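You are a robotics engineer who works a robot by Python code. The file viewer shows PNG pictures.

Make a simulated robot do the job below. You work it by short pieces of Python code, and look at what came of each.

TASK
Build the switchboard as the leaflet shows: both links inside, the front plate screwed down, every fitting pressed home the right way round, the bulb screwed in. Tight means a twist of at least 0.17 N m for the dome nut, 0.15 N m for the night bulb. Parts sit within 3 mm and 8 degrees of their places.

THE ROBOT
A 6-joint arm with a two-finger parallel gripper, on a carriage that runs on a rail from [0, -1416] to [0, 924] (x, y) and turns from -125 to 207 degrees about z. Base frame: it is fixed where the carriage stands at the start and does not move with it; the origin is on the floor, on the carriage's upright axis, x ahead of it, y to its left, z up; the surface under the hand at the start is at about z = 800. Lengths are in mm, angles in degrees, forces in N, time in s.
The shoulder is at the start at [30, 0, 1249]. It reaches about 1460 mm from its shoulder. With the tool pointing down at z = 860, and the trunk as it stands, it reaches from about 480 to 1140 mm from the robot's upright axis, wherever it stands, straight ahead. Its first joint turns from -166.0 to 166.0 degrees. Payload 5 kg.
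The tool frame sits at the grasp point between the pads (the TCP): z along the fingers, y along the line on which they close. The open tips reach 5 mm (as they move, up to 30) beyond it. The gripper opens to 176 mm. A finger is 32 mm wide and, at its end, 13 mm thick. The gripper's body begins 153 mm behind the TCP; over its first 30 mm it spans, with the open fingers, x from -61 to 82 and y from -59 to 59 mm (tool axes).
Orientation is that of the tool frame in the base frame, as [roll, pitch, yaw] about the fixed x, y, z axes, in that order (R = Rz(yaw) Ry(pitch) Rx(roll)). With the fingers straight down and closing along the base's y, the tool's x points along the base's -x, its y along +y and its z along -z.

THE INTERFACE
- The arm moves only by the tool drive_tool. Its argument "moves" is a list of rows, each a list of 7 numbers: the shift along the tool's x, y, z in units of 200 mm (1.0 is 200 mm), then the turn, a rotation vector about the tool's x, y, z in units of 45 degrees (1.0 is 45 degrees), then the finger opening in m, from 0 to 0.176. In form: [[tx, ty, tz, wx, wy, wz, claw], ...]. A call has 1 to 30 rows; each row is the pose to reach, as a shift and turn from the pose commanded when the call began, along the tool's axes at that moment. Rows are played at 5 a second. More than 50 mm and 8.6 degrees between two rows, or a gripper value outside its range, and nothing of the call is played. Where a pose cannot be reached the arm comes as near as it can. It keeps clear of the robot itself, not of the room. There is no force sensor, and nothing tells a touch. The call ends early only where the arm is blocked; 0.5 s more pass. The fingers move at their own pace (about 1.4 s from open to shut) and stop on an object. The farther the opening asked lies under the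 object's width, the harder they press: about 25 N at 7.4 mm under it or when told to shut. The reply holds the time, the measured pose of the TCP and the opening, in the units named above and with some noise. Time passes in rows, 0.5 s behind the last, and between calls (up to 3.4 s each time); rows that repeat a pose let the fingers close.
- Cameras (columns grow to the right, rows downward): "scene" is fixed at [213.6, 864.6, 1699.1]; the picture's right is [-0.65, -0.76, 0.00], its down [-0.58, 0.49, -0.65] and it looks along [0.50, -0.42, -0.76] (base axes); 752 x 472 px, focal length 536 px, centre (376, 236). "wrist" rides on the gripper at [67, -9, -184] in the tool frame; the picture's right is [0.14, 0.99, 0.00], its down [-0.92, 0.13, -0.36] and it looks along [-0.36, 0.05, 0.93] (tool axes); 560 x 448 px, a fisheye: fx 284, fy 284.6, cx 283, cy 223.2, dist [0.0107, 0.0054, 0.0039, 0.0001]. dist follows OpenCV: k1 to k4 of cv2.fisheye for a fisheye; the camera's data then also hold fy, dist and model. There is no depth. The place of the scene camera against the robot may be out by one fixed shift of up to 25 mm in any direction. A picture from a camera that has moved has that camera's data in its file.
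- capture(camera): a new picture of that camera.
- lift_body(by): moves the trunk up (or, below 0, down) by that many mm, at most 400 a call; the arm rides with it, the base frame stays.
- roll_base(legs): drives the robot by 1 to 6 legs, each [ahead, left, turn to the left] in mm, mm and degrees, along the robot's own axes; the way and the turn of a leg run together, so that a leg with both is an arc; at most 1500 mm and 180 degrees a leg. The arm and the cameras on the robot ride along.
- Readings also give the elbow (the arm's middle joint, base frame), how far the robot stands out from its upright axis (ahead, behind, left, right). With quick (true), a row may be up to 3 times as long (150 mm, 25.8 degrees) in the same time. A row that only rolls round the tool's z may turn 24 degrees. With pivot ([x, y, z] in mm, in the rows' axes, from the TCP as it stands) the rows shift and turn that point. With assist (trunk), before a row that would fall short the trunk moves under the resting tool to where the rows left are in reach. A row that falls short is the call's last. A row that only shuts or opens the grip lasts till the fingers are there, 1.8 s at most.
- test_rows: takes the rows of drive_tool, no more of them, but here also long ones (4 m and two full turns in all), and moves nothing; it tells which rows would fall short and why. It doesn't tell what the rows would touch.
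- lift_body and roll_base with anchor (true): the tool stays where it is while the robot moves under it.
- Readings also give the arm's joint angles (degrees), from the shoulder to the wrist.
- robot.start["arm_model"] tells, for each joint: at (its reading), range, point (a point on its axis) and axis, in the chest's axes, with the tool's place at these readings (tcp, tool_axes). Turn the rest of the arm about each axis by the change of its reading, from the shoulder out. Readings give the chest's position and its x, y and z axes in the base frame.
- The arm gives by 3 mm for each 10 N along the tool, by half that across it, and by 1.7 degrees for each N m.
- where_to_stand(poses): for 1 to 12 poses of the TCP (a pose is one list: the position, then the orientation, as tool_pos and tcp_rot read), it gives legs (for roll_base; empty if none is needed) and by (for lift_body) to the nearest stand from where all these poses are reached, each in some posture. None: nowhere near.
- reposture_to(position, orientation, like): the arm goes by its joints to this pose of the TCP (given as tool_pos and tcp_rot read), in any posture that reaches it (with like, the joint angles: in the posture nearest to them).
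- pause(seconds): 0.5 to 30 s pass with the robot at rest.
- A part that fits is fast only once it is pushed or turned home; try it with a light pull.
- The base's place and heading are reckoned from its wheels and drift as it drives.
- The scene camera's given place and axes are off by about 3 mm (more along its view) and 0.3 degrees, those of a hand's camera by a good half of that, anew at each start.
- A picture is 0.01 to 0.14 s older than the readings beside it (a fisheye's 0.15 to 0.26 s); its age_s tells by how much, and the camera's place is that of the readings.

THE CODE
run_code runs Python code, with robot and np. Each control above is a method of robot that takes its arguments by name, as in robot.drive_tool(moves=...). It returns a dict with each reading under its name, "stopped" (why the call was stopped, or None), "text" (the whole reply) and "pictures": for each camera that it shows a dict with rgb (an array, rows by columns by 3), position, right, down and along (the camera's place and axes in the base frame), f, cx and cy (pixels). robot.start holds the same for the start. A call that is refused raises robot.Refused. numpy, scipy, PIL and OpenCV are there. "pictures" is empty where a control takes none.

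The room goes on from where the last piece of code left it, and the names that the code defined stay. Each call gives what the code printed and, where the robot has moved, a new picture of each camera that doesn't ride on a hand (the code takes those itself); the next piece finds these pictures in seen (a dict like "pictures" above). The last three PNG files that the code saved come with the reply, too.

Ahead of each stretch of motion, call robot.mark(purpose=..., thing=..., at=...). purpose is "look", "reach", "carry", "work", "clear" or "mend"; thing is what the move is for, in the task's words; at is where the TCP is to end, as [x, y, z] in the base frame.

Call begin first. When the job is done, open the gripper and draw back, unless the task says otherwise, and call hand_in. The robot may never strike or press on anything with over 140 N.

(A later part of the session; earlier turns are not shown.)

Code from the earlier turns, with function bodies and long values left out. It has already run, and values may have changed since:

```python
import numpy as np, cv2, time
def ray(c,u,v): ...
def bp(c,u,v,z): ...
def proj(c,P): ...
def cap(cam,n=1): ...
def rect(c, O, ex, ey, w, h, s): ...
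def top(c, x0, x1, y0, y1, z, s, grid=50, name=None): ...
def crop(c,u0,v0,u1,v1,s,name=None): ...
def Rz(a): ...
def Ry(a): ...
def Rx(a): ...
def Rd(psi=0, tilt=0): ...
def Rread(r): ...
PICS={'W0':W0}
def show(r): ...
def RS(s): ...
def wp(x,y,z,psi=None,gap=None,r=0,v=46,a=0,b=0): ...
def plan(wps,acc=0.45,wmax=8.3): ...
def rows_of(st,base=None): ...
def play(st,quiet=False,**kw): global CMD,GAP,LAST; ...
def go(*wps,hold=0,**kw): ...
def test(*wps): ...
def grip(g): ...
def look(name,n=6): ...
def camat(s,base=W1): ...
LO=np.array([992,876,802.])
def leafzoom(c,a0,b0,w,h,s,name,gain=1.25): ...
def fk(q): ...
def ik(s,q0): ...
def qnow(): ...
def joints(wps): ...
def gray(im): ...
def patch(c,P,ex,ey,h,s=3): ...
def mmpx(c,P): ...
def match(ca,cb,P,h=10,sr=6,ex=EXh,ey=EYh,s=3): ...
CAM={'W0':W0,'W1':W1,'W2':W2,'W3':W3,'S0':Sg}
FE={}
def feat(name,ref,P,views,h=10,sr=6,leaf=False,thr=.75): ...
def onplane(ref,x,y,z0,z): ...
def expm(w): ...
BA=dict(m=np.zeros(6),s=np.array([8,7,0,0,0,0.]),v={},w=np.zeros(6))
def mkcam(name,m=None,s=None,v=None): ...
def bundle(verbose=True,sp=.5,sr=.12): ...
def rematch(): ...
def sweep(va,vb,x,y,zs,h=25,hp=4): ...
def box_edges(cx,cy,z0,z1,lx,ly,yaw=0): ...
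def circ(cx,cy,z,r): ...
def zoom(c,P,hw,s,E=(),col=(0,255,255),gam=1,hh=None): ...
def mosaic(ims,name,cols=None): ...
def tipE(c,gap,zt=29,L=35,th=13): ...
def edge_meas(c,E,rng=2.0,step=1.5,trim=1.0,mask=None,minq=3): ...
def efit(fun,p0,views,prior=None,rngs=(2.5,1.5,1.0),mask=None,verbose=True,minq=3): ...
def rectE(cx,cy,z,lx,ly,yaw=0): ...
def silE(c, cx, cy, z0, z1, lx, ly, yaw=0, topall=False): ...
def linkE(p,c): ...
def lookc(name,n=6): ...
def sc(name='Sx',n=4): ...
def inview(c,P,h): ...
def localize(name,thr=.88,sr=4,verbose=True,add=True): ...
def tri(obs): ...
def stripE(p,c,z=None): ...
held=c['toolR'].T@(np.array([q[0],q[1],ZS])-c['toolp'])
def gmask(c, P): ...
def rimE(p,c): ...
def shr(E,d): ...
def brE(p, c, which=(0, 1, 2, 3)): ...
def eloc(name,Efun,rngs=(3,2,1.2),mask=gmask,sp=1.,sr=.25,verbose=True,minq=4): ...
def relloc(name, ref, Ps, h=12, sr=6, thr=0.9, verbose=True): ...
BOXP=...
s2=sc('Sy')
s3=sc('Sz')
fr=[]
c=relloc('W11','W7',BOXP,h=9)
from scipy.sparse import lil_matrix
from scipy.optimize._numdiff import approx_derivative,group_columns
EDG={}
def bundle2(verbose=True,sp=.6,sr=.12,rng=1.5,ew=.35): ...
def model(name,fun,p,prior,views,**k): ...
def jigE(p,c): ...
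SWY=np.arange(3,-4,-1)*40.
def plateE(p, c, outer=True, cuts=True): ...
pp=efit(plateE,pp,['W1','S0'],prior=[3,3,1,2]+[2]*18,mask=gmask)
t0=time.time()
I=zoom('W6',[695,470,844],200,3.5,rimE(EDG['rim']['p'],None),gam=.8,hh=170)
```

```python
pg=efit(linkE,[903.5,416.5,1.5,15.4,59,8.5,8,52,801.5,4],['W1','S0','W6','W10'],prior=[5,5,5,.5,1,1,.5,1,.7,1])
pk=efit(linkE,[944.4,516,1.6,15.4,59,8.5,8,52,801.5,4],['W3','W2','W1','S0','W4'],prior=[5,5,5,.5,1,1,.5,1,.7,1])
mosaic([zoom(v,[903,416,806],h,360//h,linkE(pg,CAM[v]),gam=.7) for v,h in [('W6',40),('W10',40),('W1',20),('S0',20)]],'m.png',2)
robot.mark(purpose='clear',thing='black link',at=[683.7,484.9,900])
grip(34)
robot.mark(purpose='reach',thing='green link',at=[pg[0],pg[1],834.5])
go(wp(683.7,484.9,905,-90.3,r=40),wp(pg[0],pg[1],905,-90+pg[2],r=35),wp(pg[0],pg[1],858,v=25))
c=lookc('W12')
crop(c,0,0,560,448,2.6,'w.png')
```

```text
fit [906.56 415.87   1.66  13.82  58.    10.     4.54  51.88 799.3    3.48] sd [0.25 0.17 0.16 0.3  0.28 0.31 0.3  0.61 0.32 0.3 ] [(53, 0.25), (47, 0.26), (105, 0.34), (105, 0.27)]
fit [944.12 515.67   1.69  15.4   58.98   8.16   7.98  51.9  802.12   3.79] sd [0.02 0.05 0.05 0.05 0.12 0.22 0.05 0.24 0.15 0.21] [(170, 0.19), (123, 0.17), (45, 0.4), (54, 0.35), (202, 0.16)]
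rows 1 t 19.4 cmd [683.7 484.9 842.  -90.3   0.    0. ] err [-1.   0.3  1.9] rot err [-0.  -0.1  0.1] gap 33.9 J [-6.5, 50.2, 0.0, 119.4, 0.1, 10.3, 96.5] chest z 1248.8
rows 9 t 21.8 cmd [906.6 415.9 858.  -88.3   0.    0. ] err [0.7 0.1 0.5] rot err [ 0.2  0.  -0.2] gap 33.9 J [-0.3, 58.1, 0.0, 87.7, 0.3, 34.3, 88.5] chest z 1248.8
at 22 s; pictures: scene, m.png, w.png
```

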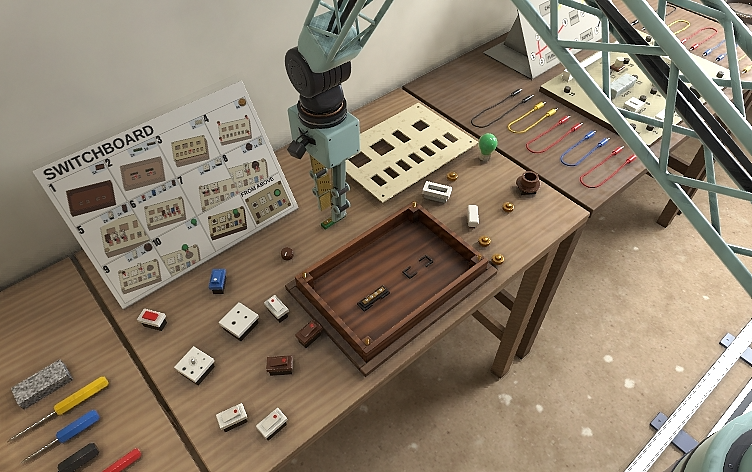

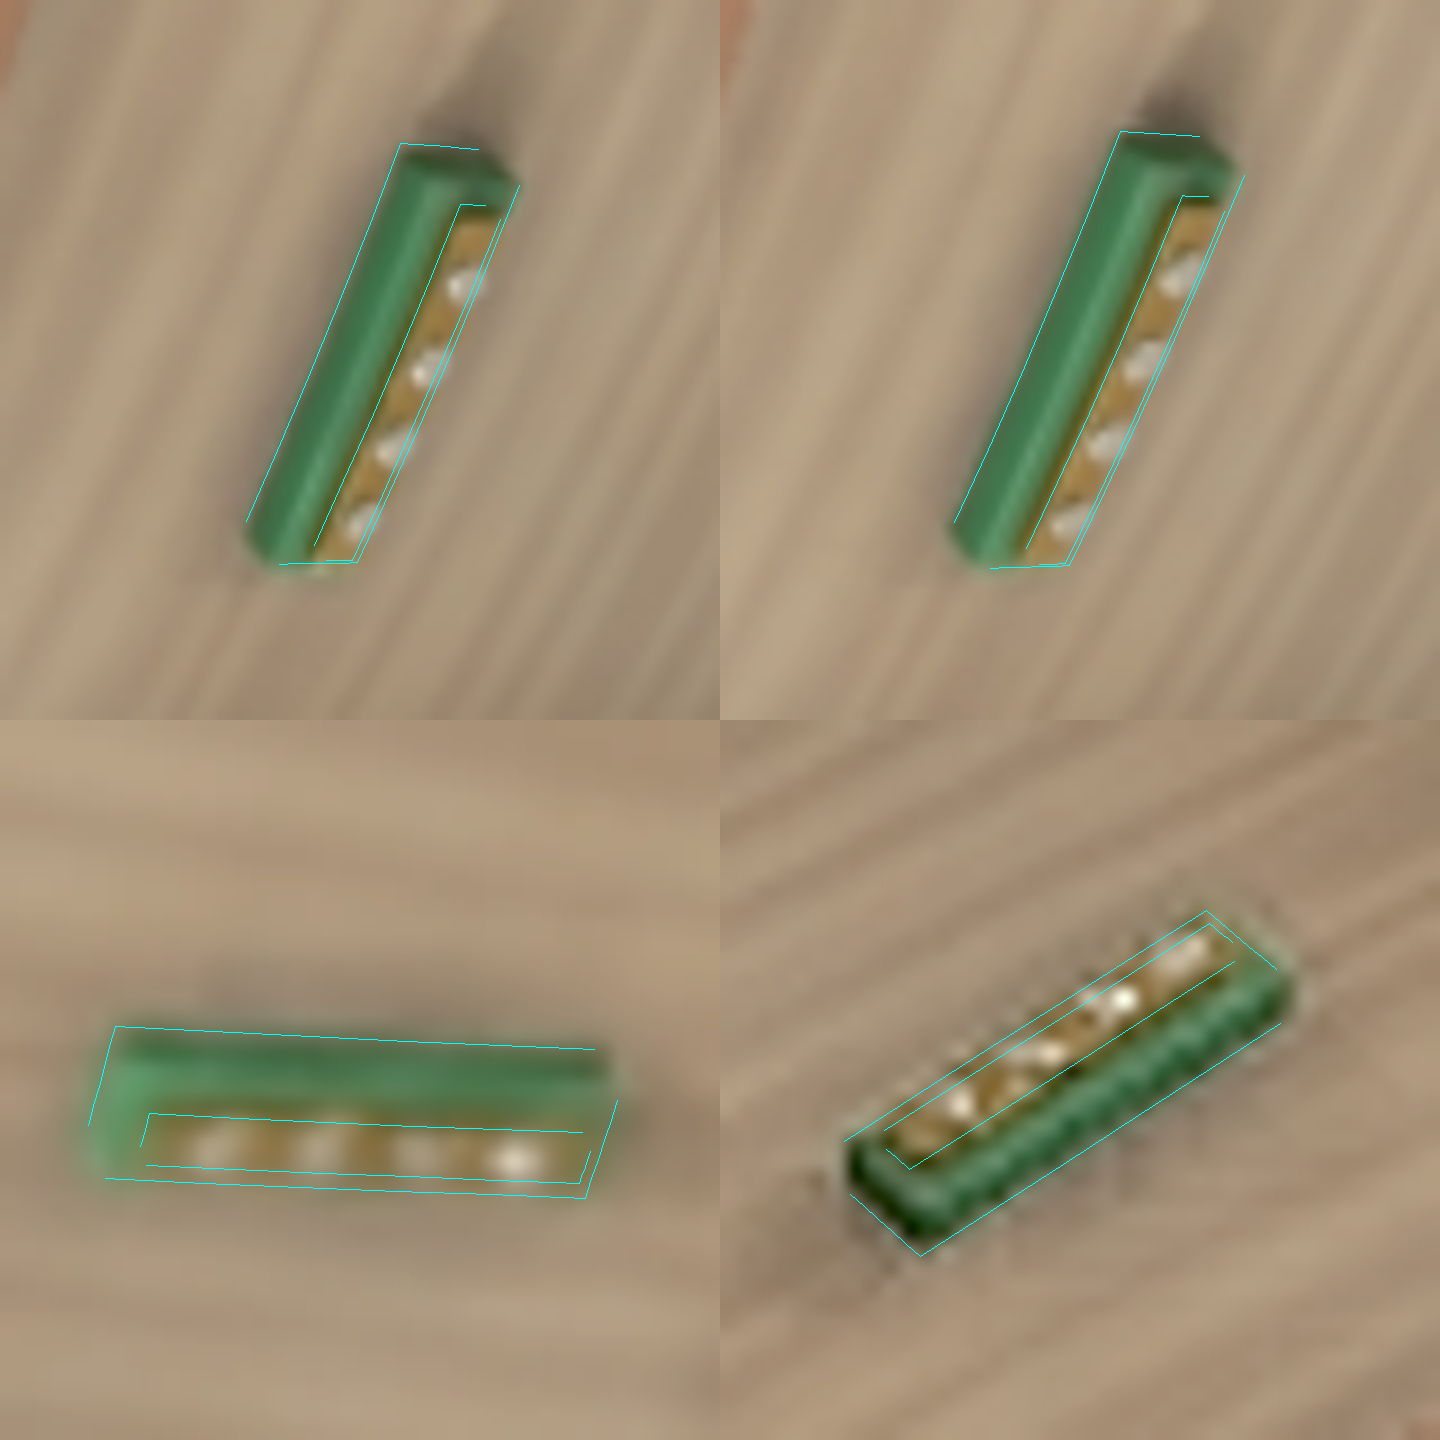

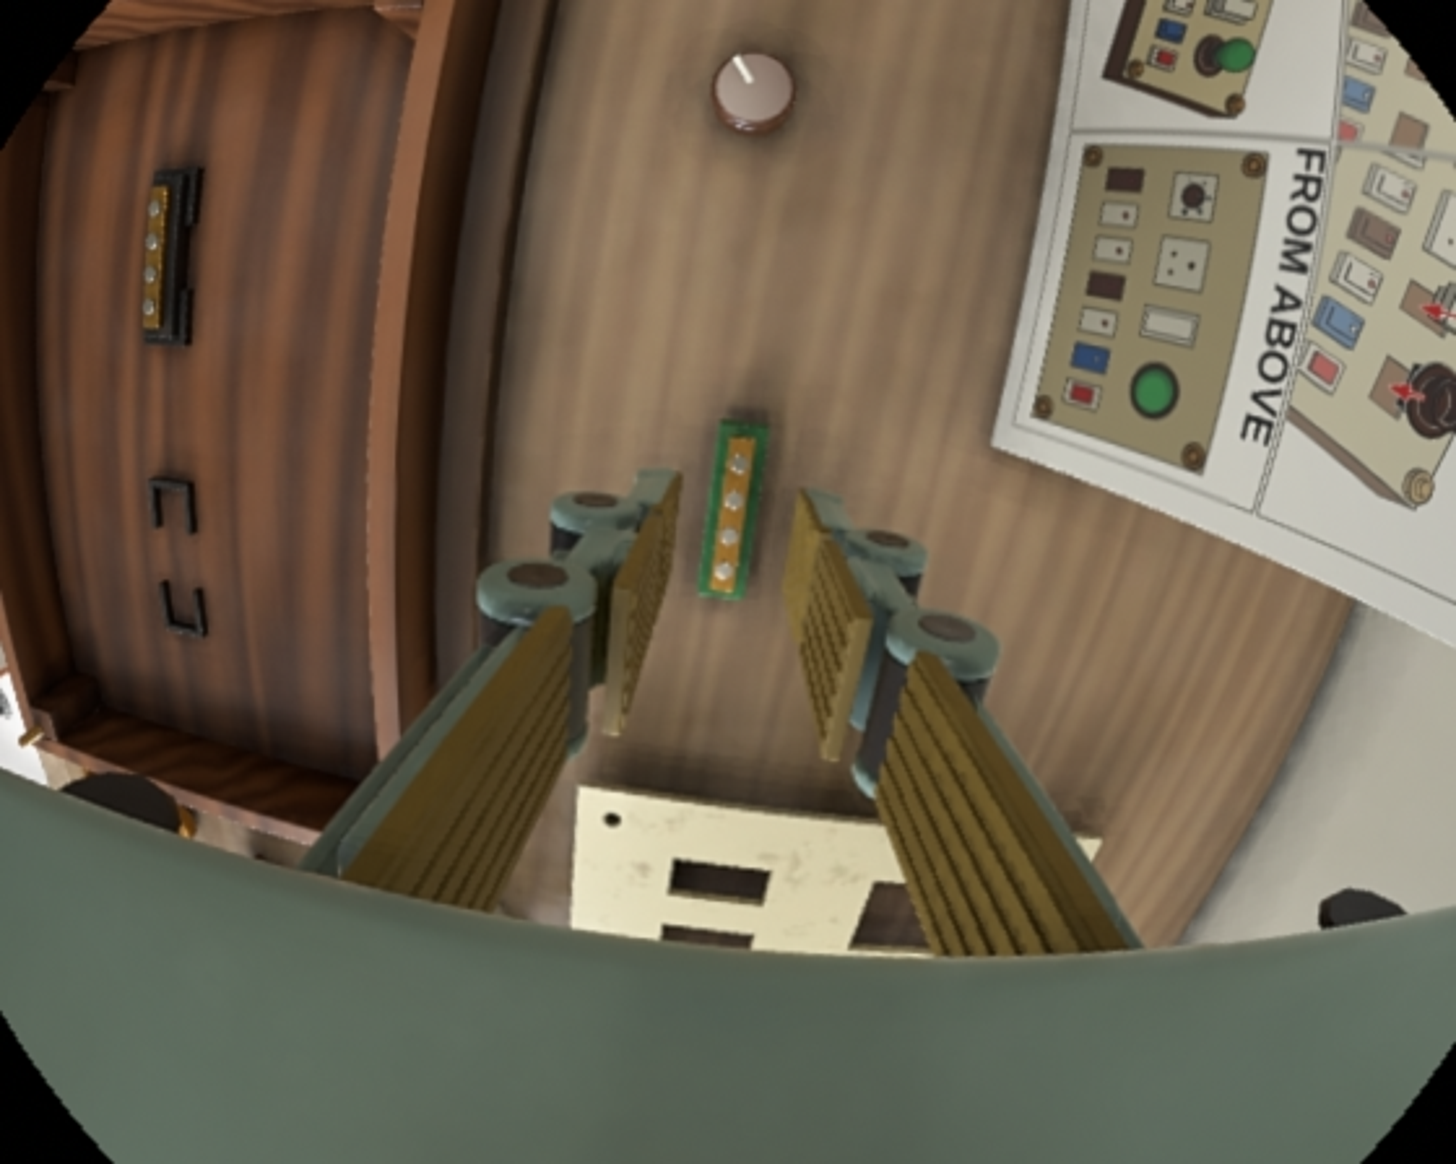

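```python
c=lookc('W13',20)
localize('W12',thr=.85); localize('W13',thr=.85)
ZS=814.1; q=efit(stripE,[905.5,416,1.5,8,52],['W13'])
print(BA['v']['W13'])
p=[FE[k]['P'] for k in FE if k.startswith('lf')]; p=np.array(p); m=p.mean(0); nrm=np.linalg.svd(p-m)[2][2]; nrm*=-np.sign(nrm[0]); print(nrm)
LO=LO+nrm*((m-LO)@nrm)
leafzoom(CAM['W13'],322,218,105,80,14,'l1.png',1.3)
s=sc()
mosaic([zoom('W13',[683,486,812],40,9,gam=.55),zoom(s,[683,486,812],22,16,gam=.6)],'m.png')
```

```text
W12 6 features, med 0.10 pose corr [ 0.43 -0.1   0.25  0.13  0.36 -0.19]
W13 6 features, med 0.10 pose corr [ 0.43 -0.09  0.25  0.13  0.36 -0.2 ]
fit [905.53 415.9    1.85   8.03  51.77] sd [0.03 0.11 0.13 0.07 0.22] [(82, 0.16)]
[ 0.4 -0.1  0.3  0.1  0.4 -0.2]
[-0.9 -0.   0.5]
at 22 s; pictures: l1.png, m.png
```

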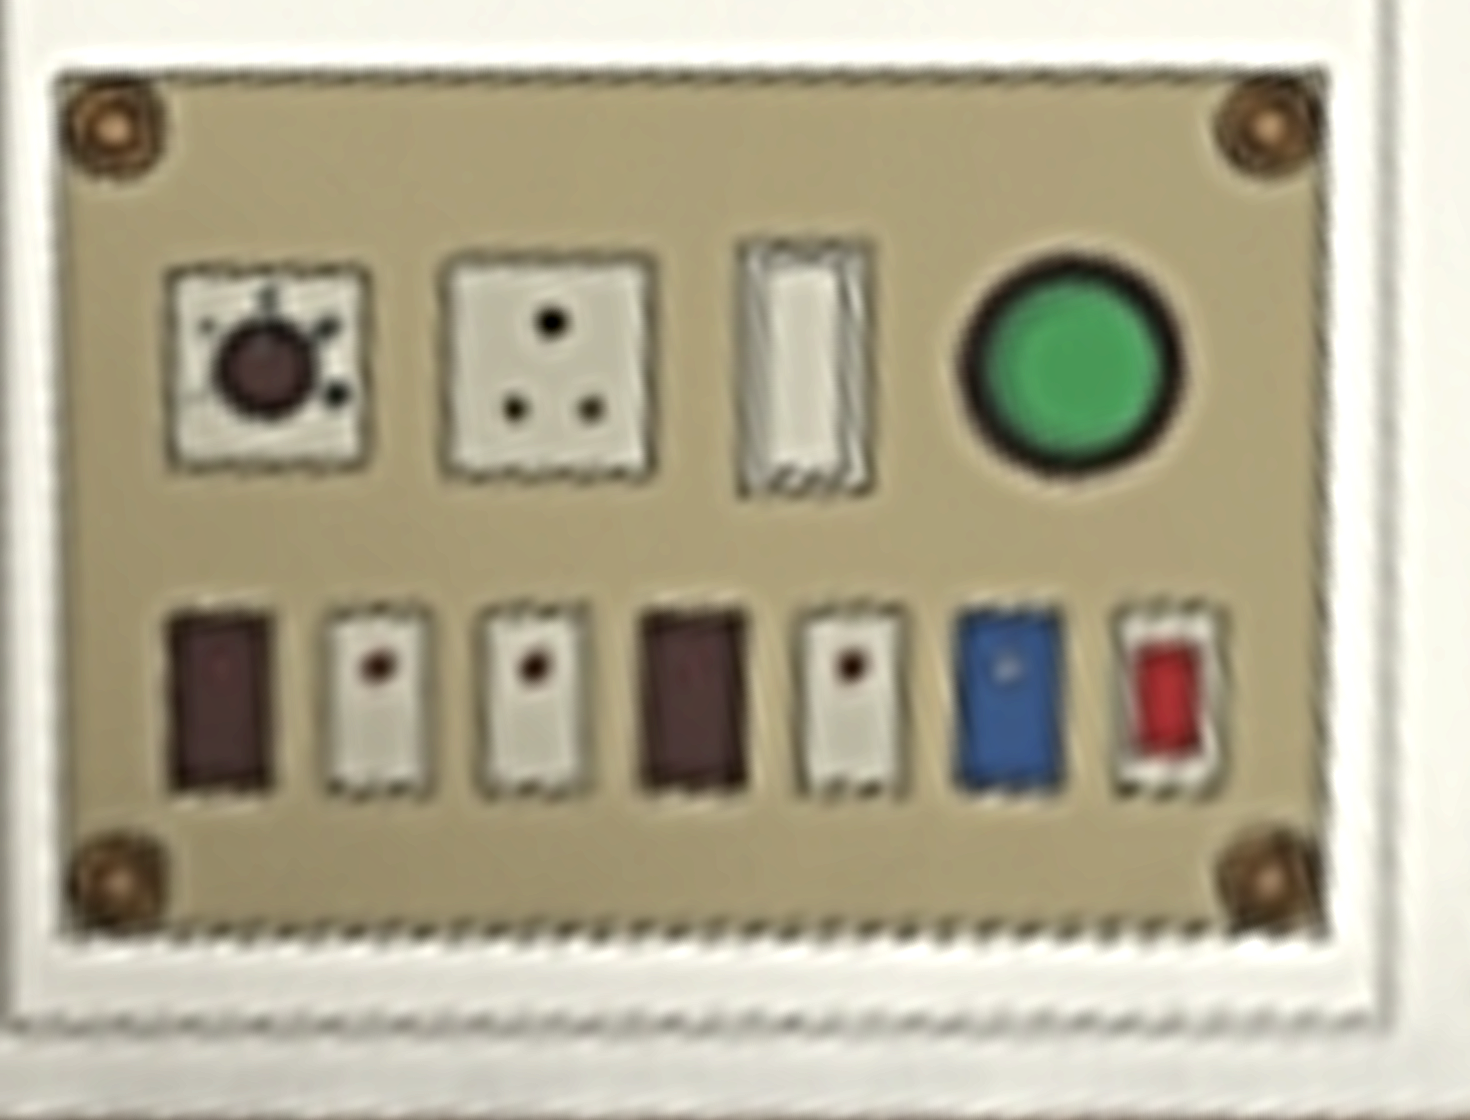

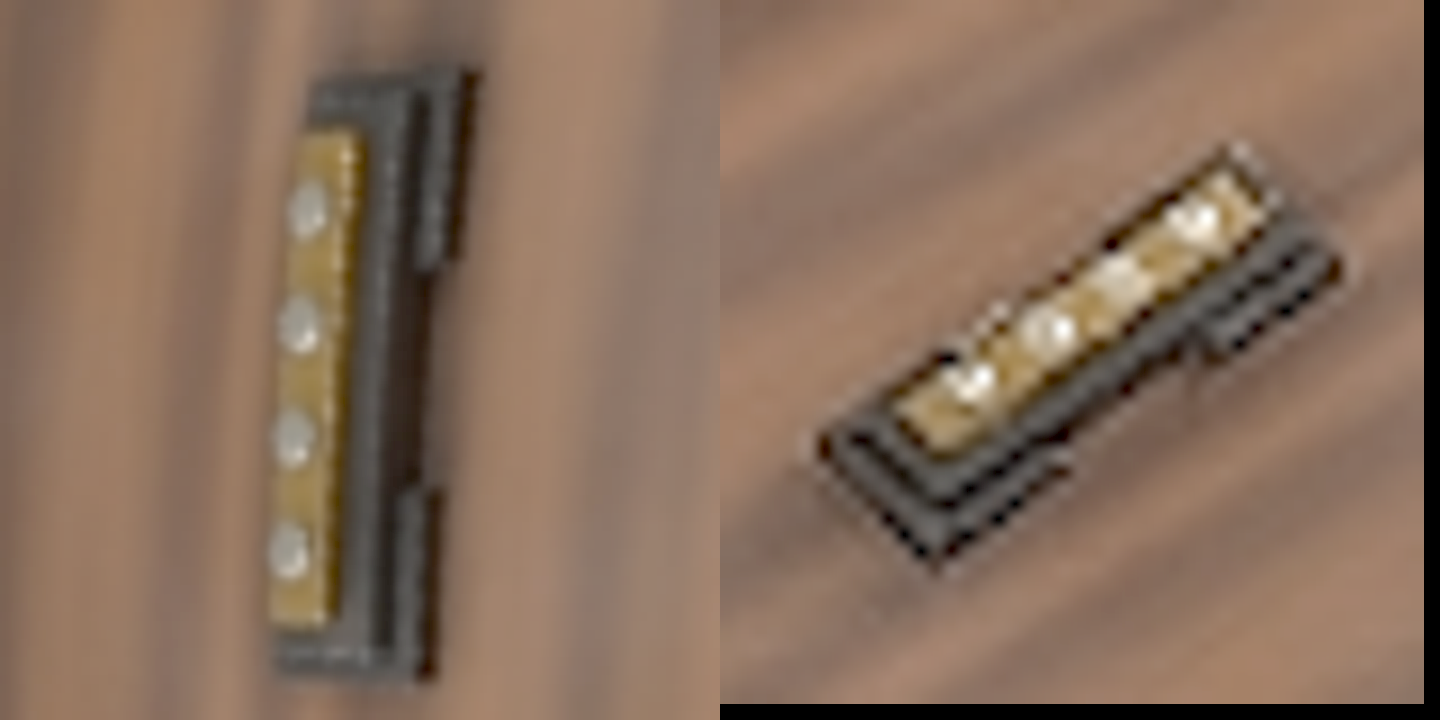

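```python
go(wp(905.2,416,834.5,-88.1,v=12)); grip(6)
c=lookc('W14'); c=localize('W14',thr=.85)
ZS=814.1; q=efit(stripE,[905.5,416,1.8,8,52],['W14']); held=c['toolR'].T@(np.array([q[0],q[1],ZS])-c['toolp']); print('held',held)
robot.mark(purpose='carry',thing='green link',at=[683.5,365,841])
go(wp(905.2,416,910,-88.1,r=40),wp(683.5,365,910,-90.2,r=40),wp(683.5,365,854,v=25))
c=lookc('W15'); c=eloc('W15',lambda c:rimE(EDG['rim']['p'],c))
ZS=(c['toolp']+c['toolR']@held)[2]; q=efit(stripE,[683.1,365.3,.1,8,52],['W15']); print(c['toolp']+c['toolR']@held)
PH=np.array([683,485.2,0.05,120,34,11.5,3,808,812,22])
crop(c,0,0,560,448,2.6,'w.png')
mosaic([zoom('W15',[683,385,810],45,11,brE(PH,c),gam=.6,hh=50),top(c,655,712,365,410,808,11,grid=5)],'m.png')
```

```text
rows 3 t 22.8 cmd [905.2 416.  834.5 -88.1   0.    0. ] err [-0.5 -0.1 -1.5] rot err [ 0.1  0.1 -0.4] gap 33.9 J [-0.3, 59.6, 0.0, 87.7, 0.3, 32.7, 88.5] chest z 1248.8
rows 1 t 23.6 cmd [905.2 416.  834.5 -88.1   0.    0. ] err [-0.6 -0.1 -1.2] rot err [ 0.1 -0.1  0.2] gap 16.1 J [-0.3, 59.6, 0.0, 87.8, 0.3, 32.6, 88.0] chest z 1248.8
W14 4 features, med 0.09 pose corr [-0.08 -0.28 -0.67  0.05  0.15  0.08]
fit [904.35 415.63   2.08   7.91  51.59] sd [0.03 0.09 0.11 0.06 0.18] [(89, 0.16)]
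held [-0.1 -0.7 19.7]
rows 10 t 26.1 cmd [683.5 365.  854.  -90.2   0.    0. ] err [-1.3 -0.4 -0.1] rot err [0.1 0.1 0.1] gap 16.1 J [4.0, 49.1, 0.0, 119.8, 0.2, 11.2, 85.8] chest z 1248.9
W15 445 edge pts, med 0.14 corr [-0.41 -0.59  0.12  0.1   0.26  0.18]
fit [682.32 364.34   0.3    7.66  51.64] sd [0.03 0.09 0.12 0.06 0.18] [(93, 0.22)]
[682.3 364.4 834.4]
at 26 s; pictures: scene, w.png, m.png
```

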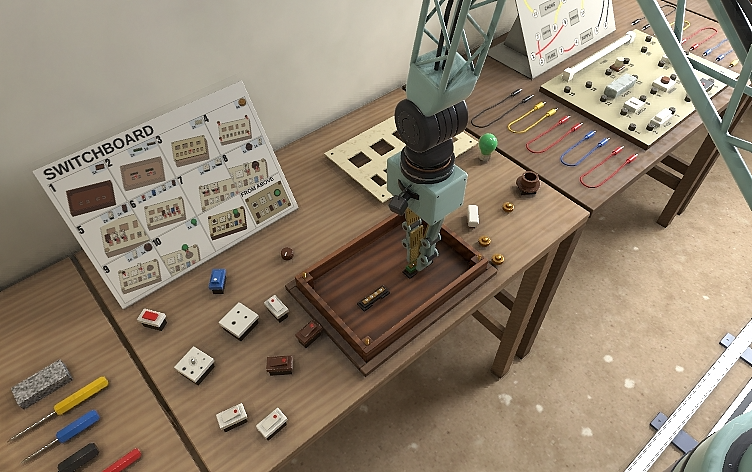

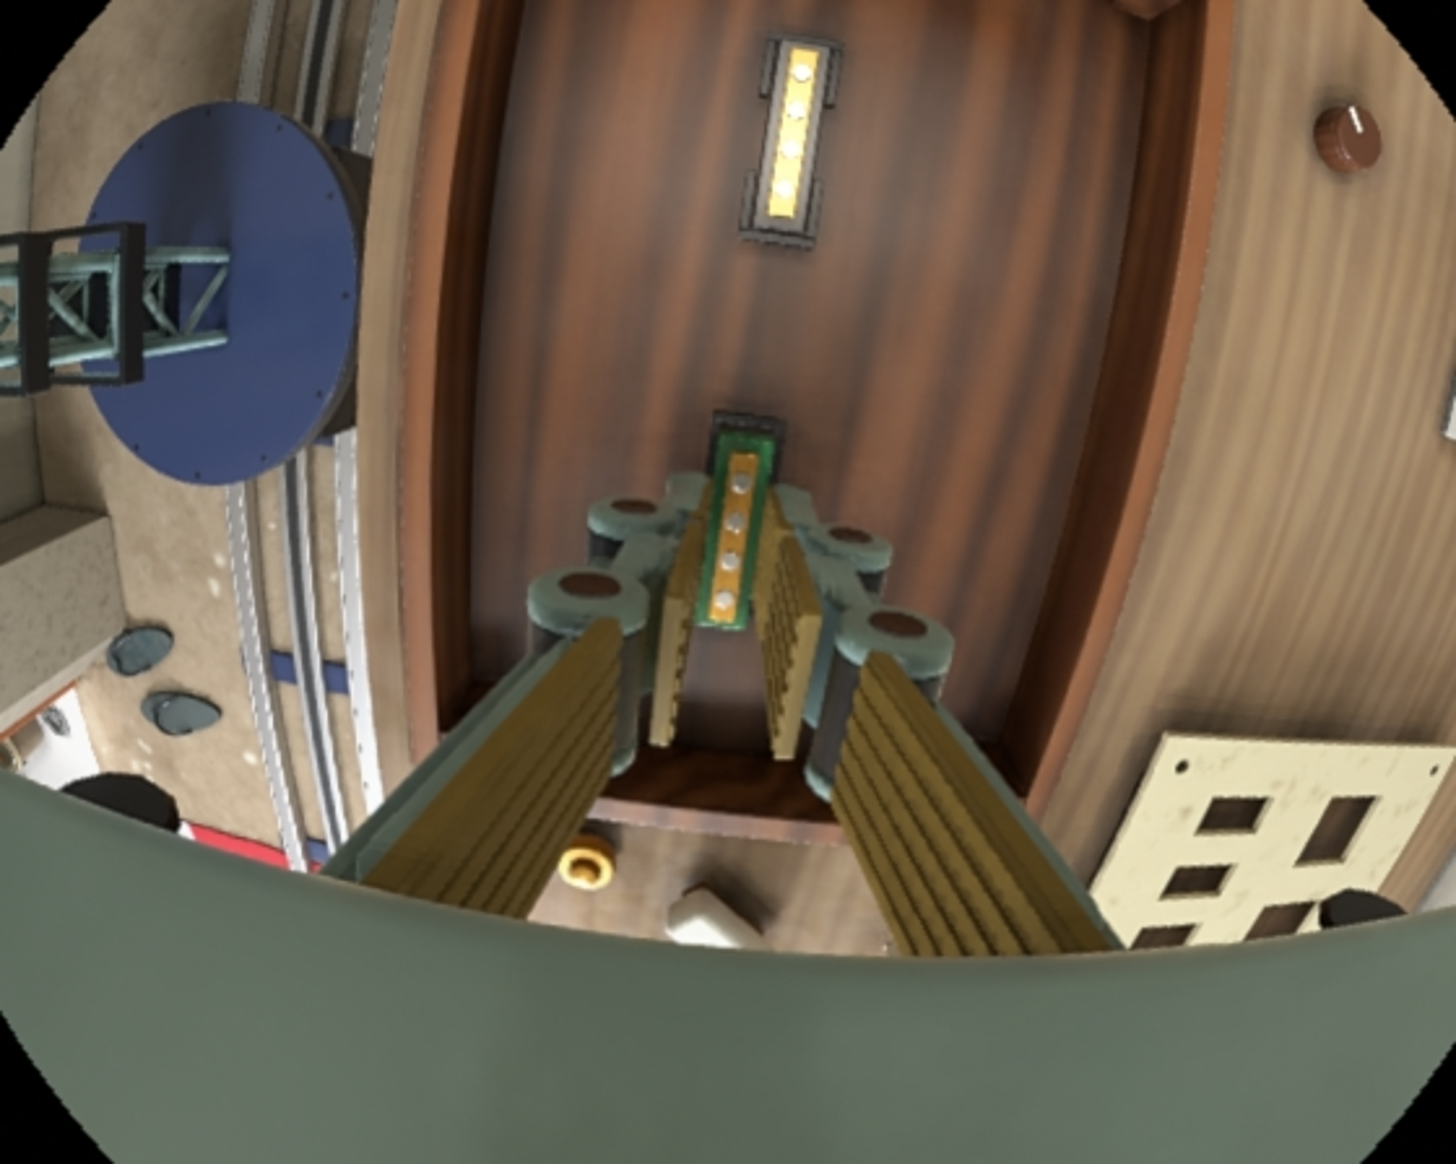

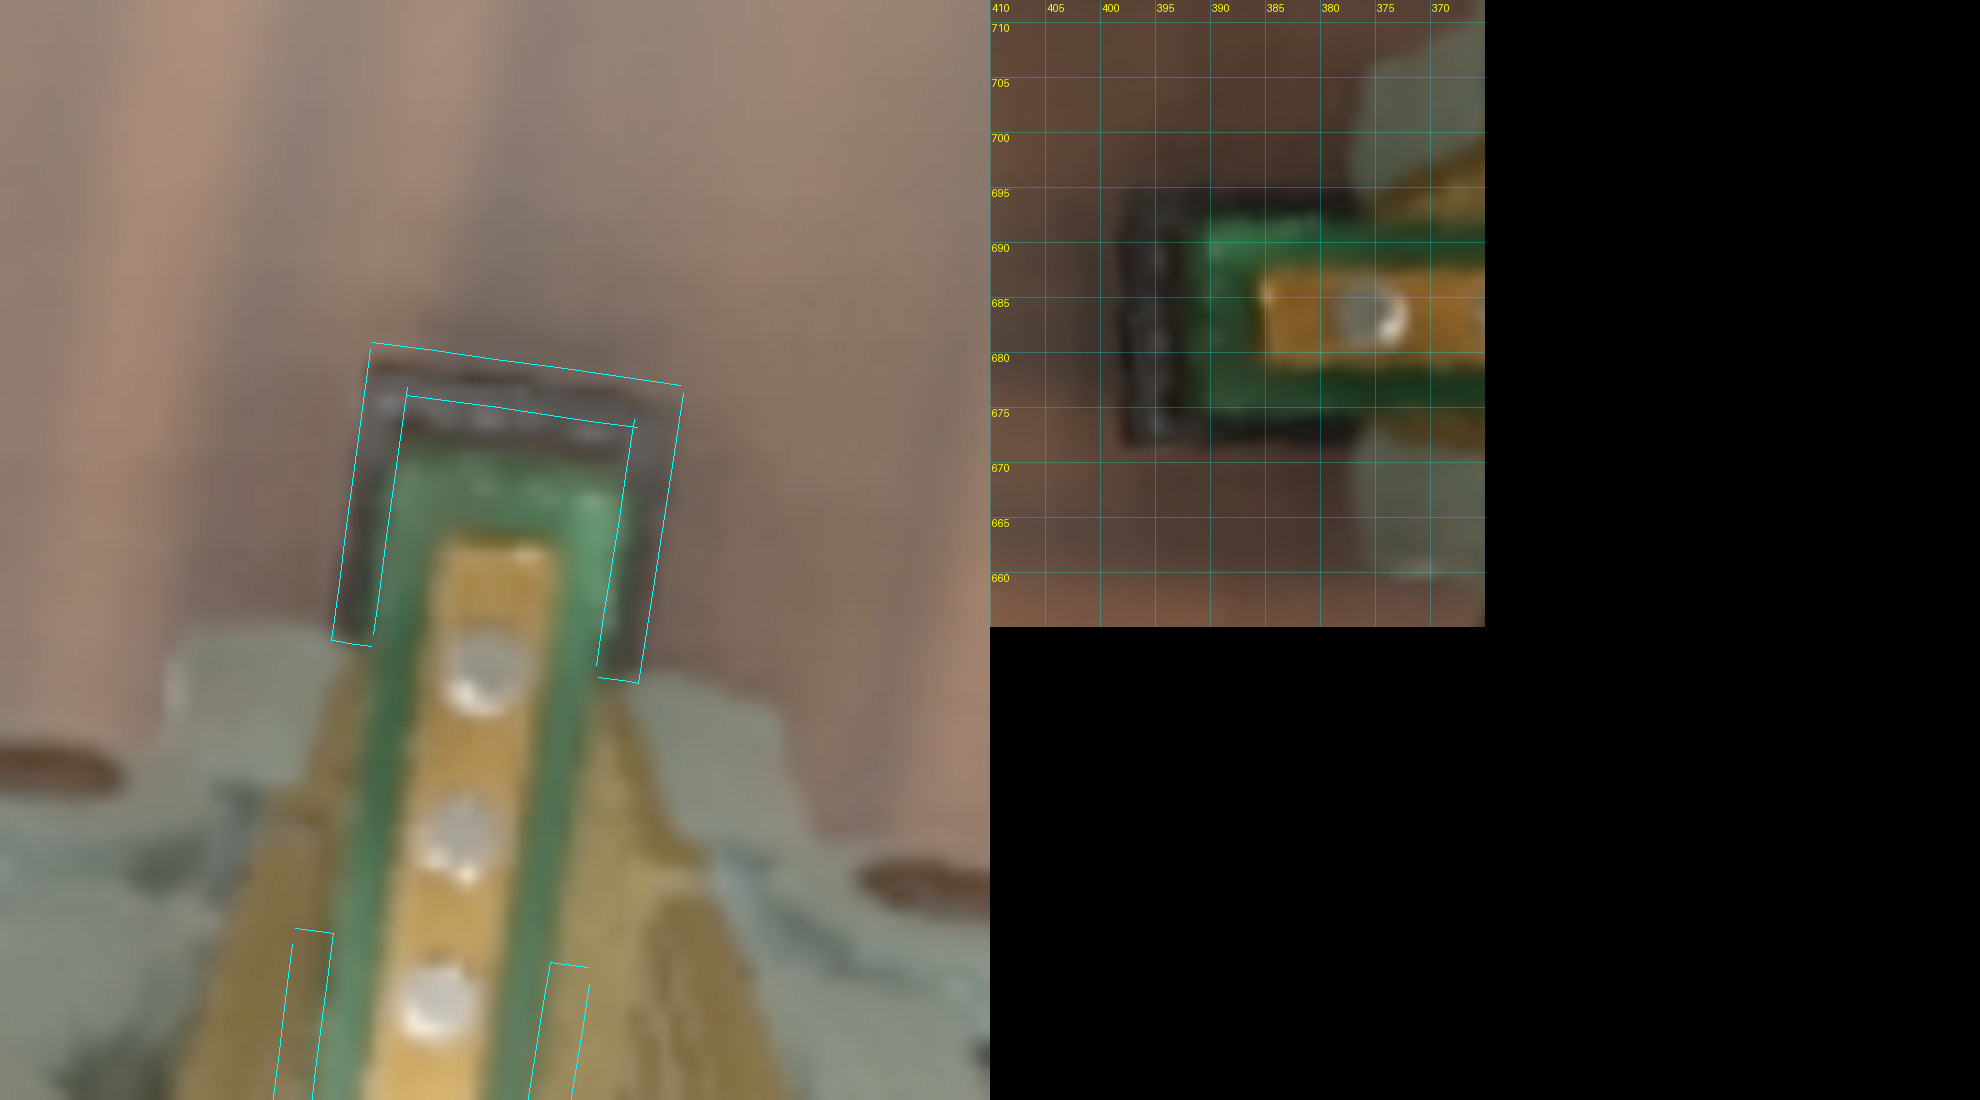

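```python
ZS=821.6; qb=efit(stripE,[683,485,.1,8,52],['W15'])
robot.mark(purpose='work',thing='green link',at=[684.3,365.2,835])
go(wp(684.3,365.2,848,-90.4,r=2,v=8),wp(684.3,365.2,835,v=4))
c=lookc('W16'); PICS['W16']['load']=True; BA['v']['W16']=BA['v']['W15']+[0,0,6,0,0,0]
c=eloc('W16',lambda c:rimE(EDG['rim']['p'],c),sp=np.array([1,1,10]))
ZS=(c['toolp']+c['toolR']@held)[2]; q=efit(stripE,[683.1,365.3,.1,8,52],['W16']); print(c['toolp']+c['toolR']@held)
s=sc()
mosaic([zoom('W16',[683,365,810],45,8,gam=.55,hh=50),zoom(s,[683,370,812],22,16,gam=.6,hh=25)],'m.png')
```

```text
fit [682.77 484.73   0.05   7.09  51.38] sd [0.03 0.08 0.1  0.05 0.15] [(92, 0.14)]
rows 5 t 27.2 cmd [684.3 365.2 835.  -90.4   0.    0. ] err [-1.3 -1.3  8.4] rot err [ 0.   0.2 -0.3] gap 16.1 J [3.9, 50.3, 0.0, 119.4, 0.1, 10.4, 86.5] chest z 1249.5
W16 427 edge pts, med 0.12 corr [-0.6  -0.14  7.09  0.02  0.24 -0.09]
fit [682.89 364.97  -0.31   7.67  51.63] sd [0.03 0.09 0.11 0.06 0.18] [(92, 0.18)]
[682.9 365.  822.4]
at 27 s; pictures: scene, m.png
```

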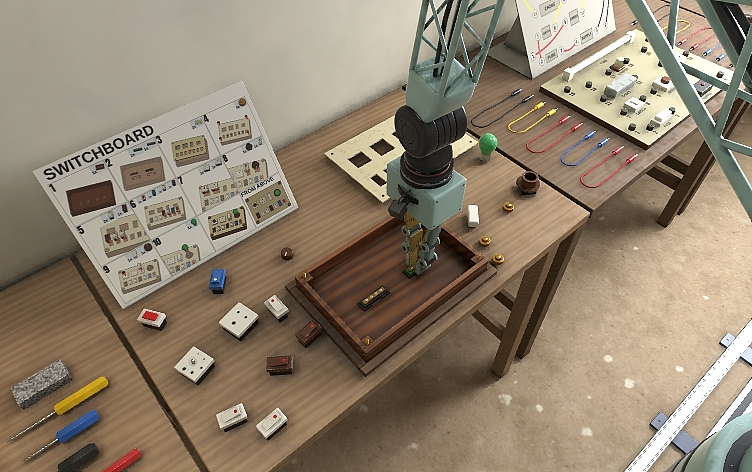

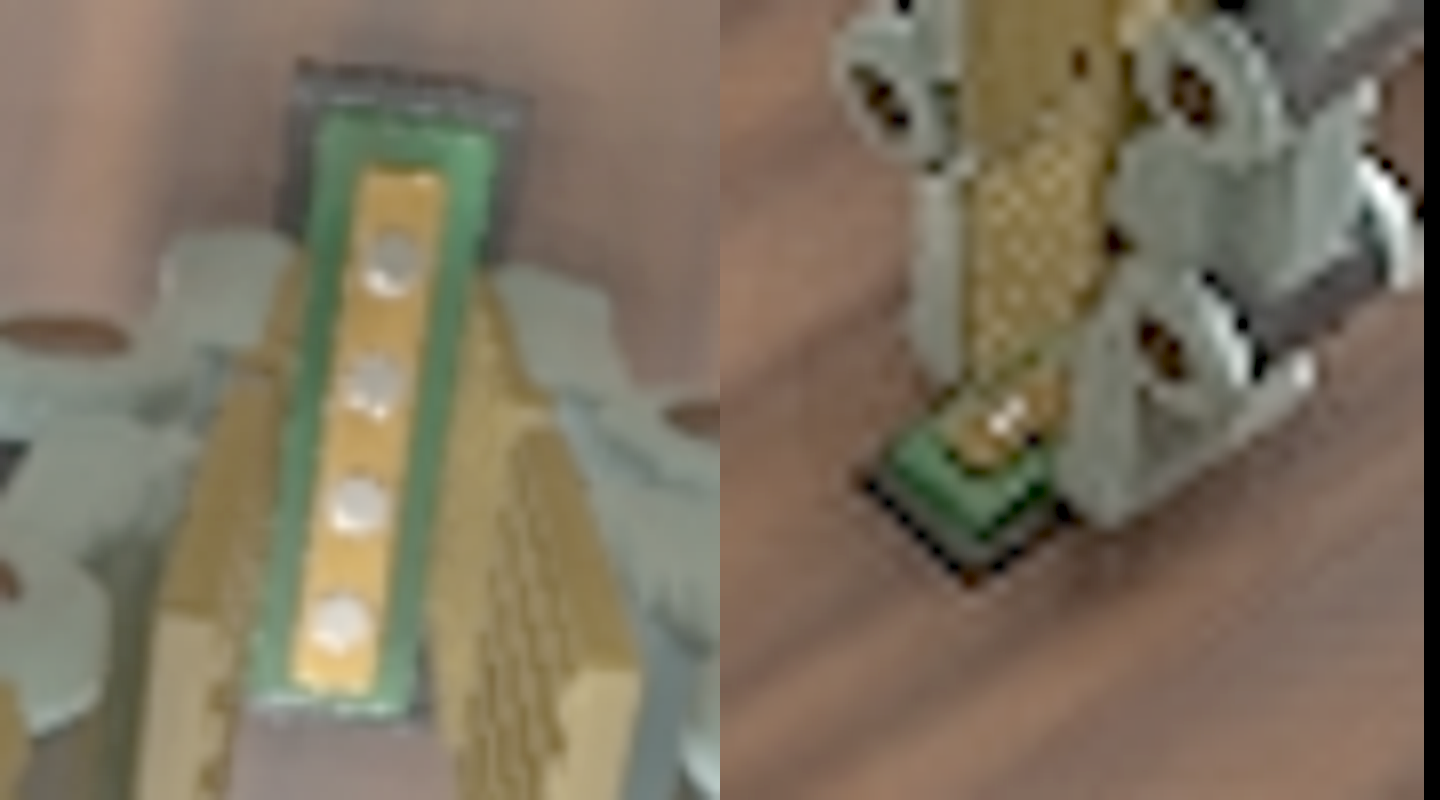

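```python
go(wp(684.3,365.2,845,v=6))
c=lookc('W17'); PICS['W17']['load']=True; BA['v']['W17']=BA['v']['W15']+[0,0,-2,0,0,0]
c=eloc('W17',lambda c:rimE(EDG['rim']['p'],c),sp=np.array([1,1,10]))
ZS=(c['toolp']+c['toolR']@held)[2]; q=efit(stripE,[683.1,365.3,.1,8,52],['W17']); print(c['toolp']+c['toolR']@held)
for P in [(590,222,835),(598,279,880),(598,571,880),(644,425,880),(595,770,855),(1010,143,845),(940,840,860),(690,5,860)]:
    s=np.array([*P,0,0,0.]); q0=np.array([0,50,110,0,20,0.]); a=ik(s,q0); b=ik(s+[0,0,150,0,0,0],q0); print(P,a,b)
def cylE(c,x,y,z0,z1,r,n=12,top=False):
    # outline of an upright cylinder as camera c sees it
    d=c['position'][:2]-np.array([x,y]); a0=np.arctan2(d[1],d[0]); E=[]
    for z,off in ((z0,0),(z1,np.pi)):
        t=a0+off+np.linspace(-np.pi/2,np.pi/2,n+1); P=np.c_[x+r*np.cos(t),y+r*np.sin(t),np.full(n+1,z)]; E+=list(zip(P[:-1],P[1:]))
    for sg in (1,-1):
        p=np.array([x+r*np.cos(a0+sg*np.pi/2),y+r*np.sin(a0+sg*np.pi/2)]); E.append((np.r_[p,z0],np.r_[p,z1]))
    return E
rp=EDG['rim']['p']; ST=[rp[:2]+(Rz(rp[2])@[a*96,b*146,0])[:2] for a,b in [(-1,1),(1,1),(1,-1),(-1,-1)]]; print(ST)
ims=[]
for v,k,h in [('W6',0,14),('W6',1,14),('W3',1,14),('S0',0,8),('S0',1,8),('S0',2,8),('S0',3,8),('W1',0,8),('W1',2,8),('W1',3,8),('W13',3,14),('W0',3,8)]:
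    ims.append(zoom(v,[*ST[k],852],h,336//(2*h),cylE(CAM[v],*ST[k],846,857,3),gam=.7))
mosaic(ims,'m.png',4)
```

```text
rows 2 t 28.0 cmd [684.3 365.2 845.  -90.4   0.    0. ] err [-0.7  0.8 -1. ] rot err [-0.1  0.2 -0.3] gap 16.1 J [3.8, 50.1, 0.0, 119.5, -0.4, 10.5, 87.1] chest z 1248.1
W17 409 edge pts, med 0.12 corr [-0.58 -0.12 -2.92  0.18  0.29 -0.21]
fit [682.92 365.02  -0.39   7.66  51.63] sd [0.03 0.1  0.11 0.06 0.2 ] [(93, 0.19)]
[682.9 365.1 822.3]
(590, 222, 835) [ 18.5  49.6 127.7  -0.    2.7 -18.5] [ 18.5  35.1 127.9   0.   17.  -18.5]
(598, 279, 880) [ 13.   45.  129.3  -0.    5.7 -13. ] [ 13.   30.7 128.    0.   21.3 -13. ]
(598, 571, 880) [-15.8  45.1 128.3  -0.    6.5  15.9] [-15.8  31.  127.1   0.   21.9  15.8]
(644, 425, 880) [ -1.4  45.7 125.3  -0.    9.    1.4] [ -1.4  32.1 124.1   0.   23.8   1.4]
(595, 770, 855) [-32.5  49.5 117.9  -0.   12.7  32.5] [-32.5  36.8 117.4   0.   25.7  32.5]
(1010, 143, 845) [ 15.2  69.   60.2   0.   50.8 -15.2] [ 15.2  60.6  60.    0.   59.4 -15.2]
(940, 840, 860) [-25.3  67.2  62.6   0.   50.2  25.3] [-25.3  58.9  61.9   0.   59.1  25.3]
(690, 5, 860) [ 31.5  52.8 103.6   0.   23.6 -31.5] [ 31.5  41.9 103.1   0.   35.  -31.5]
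[array([598.6, 570.8]), array([790.6, 571.1]), array([791. , 279.1]), array([599. , 278.8])]
at 28 s; pictures: scene, m.png
```

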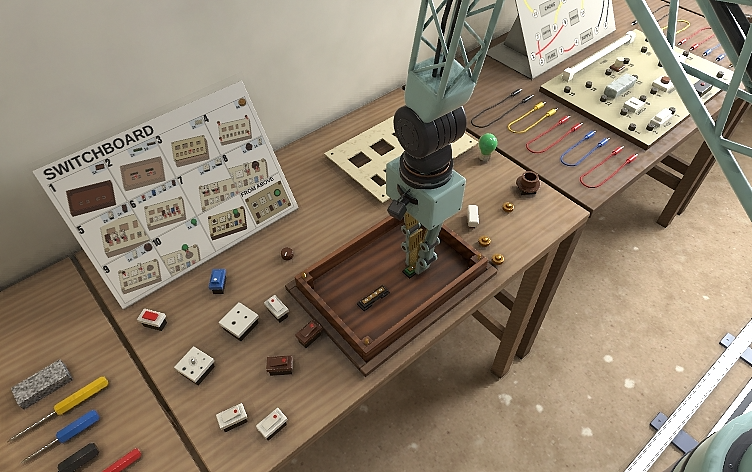

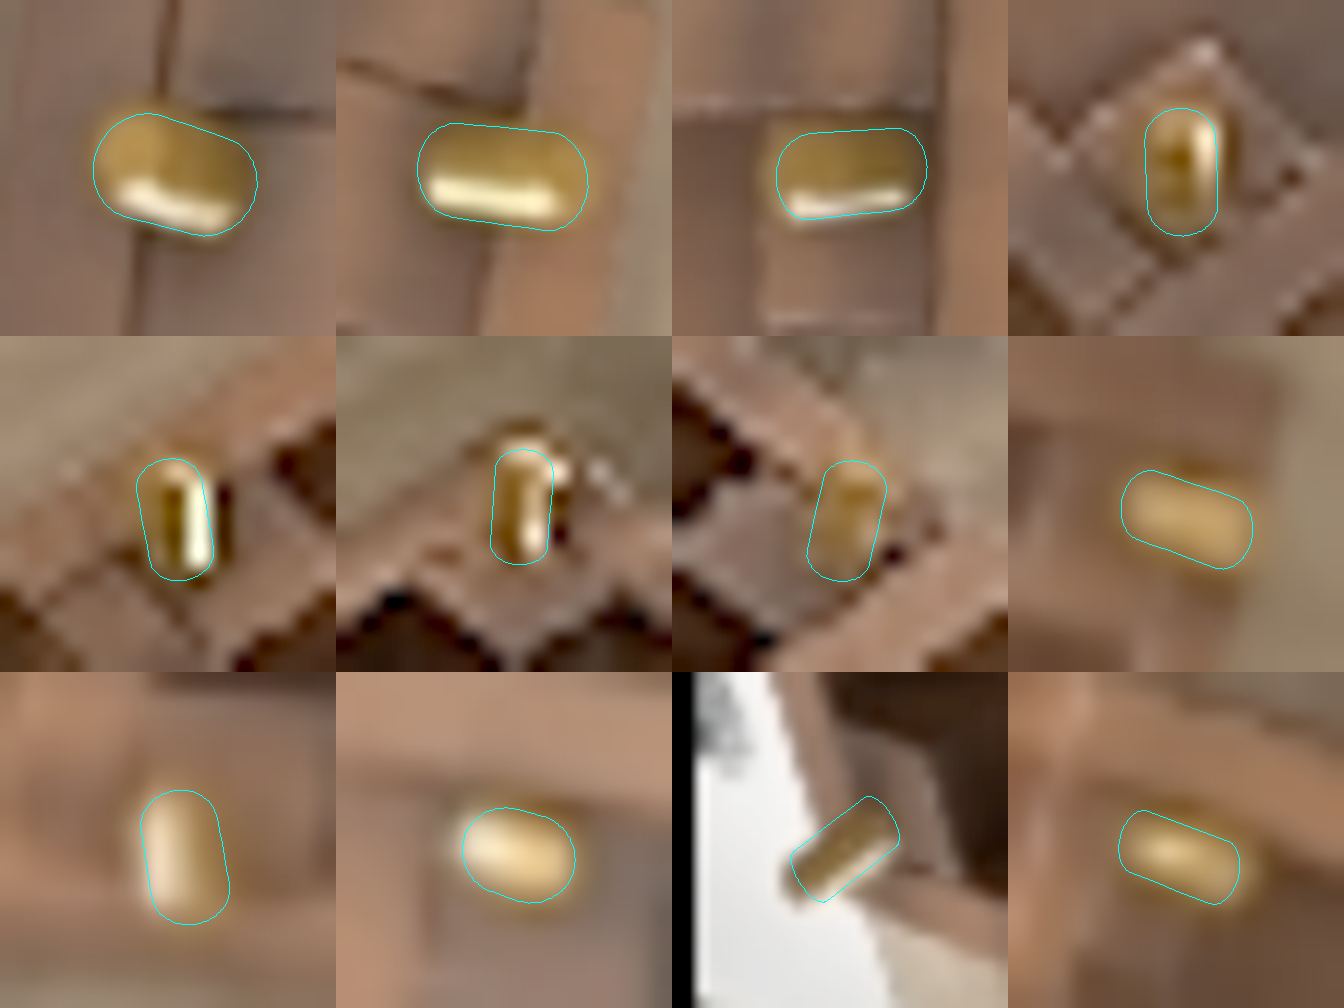

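```python
robot.mark(purpose='clear',thing='green link',at=[684.3,365.2,905])
grip(38)
robot.mark(purpose='reach',thing='front plate',at=[1010,143.5,842])
go(wp(684.3,365.2,915,-90.4,r=45),wp(1010,143.5,915,0,r=30),wp(1010,143.5,880,v=25))
c=lookc('W18'); c=eloc('W18',lambda c:plateE(EDG['plate']['p'],c))
crop(c,0,0,560,448,2.6,'w.png')
top(c,850,1100,-30,320,820,4.4,grid=10,name='top1.png')
```

```text
rows 1 t 28.9 cmd [684.3 365.2 845.  -90.4   0.    0. ] err [ 0.4  0.6 -0.2] rot err [ 0.   0.2 -0.3] gap 38.0 J [3.9, 50.0, 0.0, 119.5, -0.1, 10.7, 86.8] chest z 1248.3
rows 15 t 32.3 cmd [1010.   143.5  880.     0.     0.     0. ] err [-0.7 -0.9 -0.7] rot err [-0.1  0.4  0. ] gap 38.0 J [15.1, 67.1, 0.0, 59.9, -0.1, 53.5, -15.2] chest z 1248.3
W18 828 edge pts, med 0.15 corr [-0.64  0.63  1.9   0.34  0.38 -0.22]
at 32 s; pictures: scene, w.png, top1.png
```

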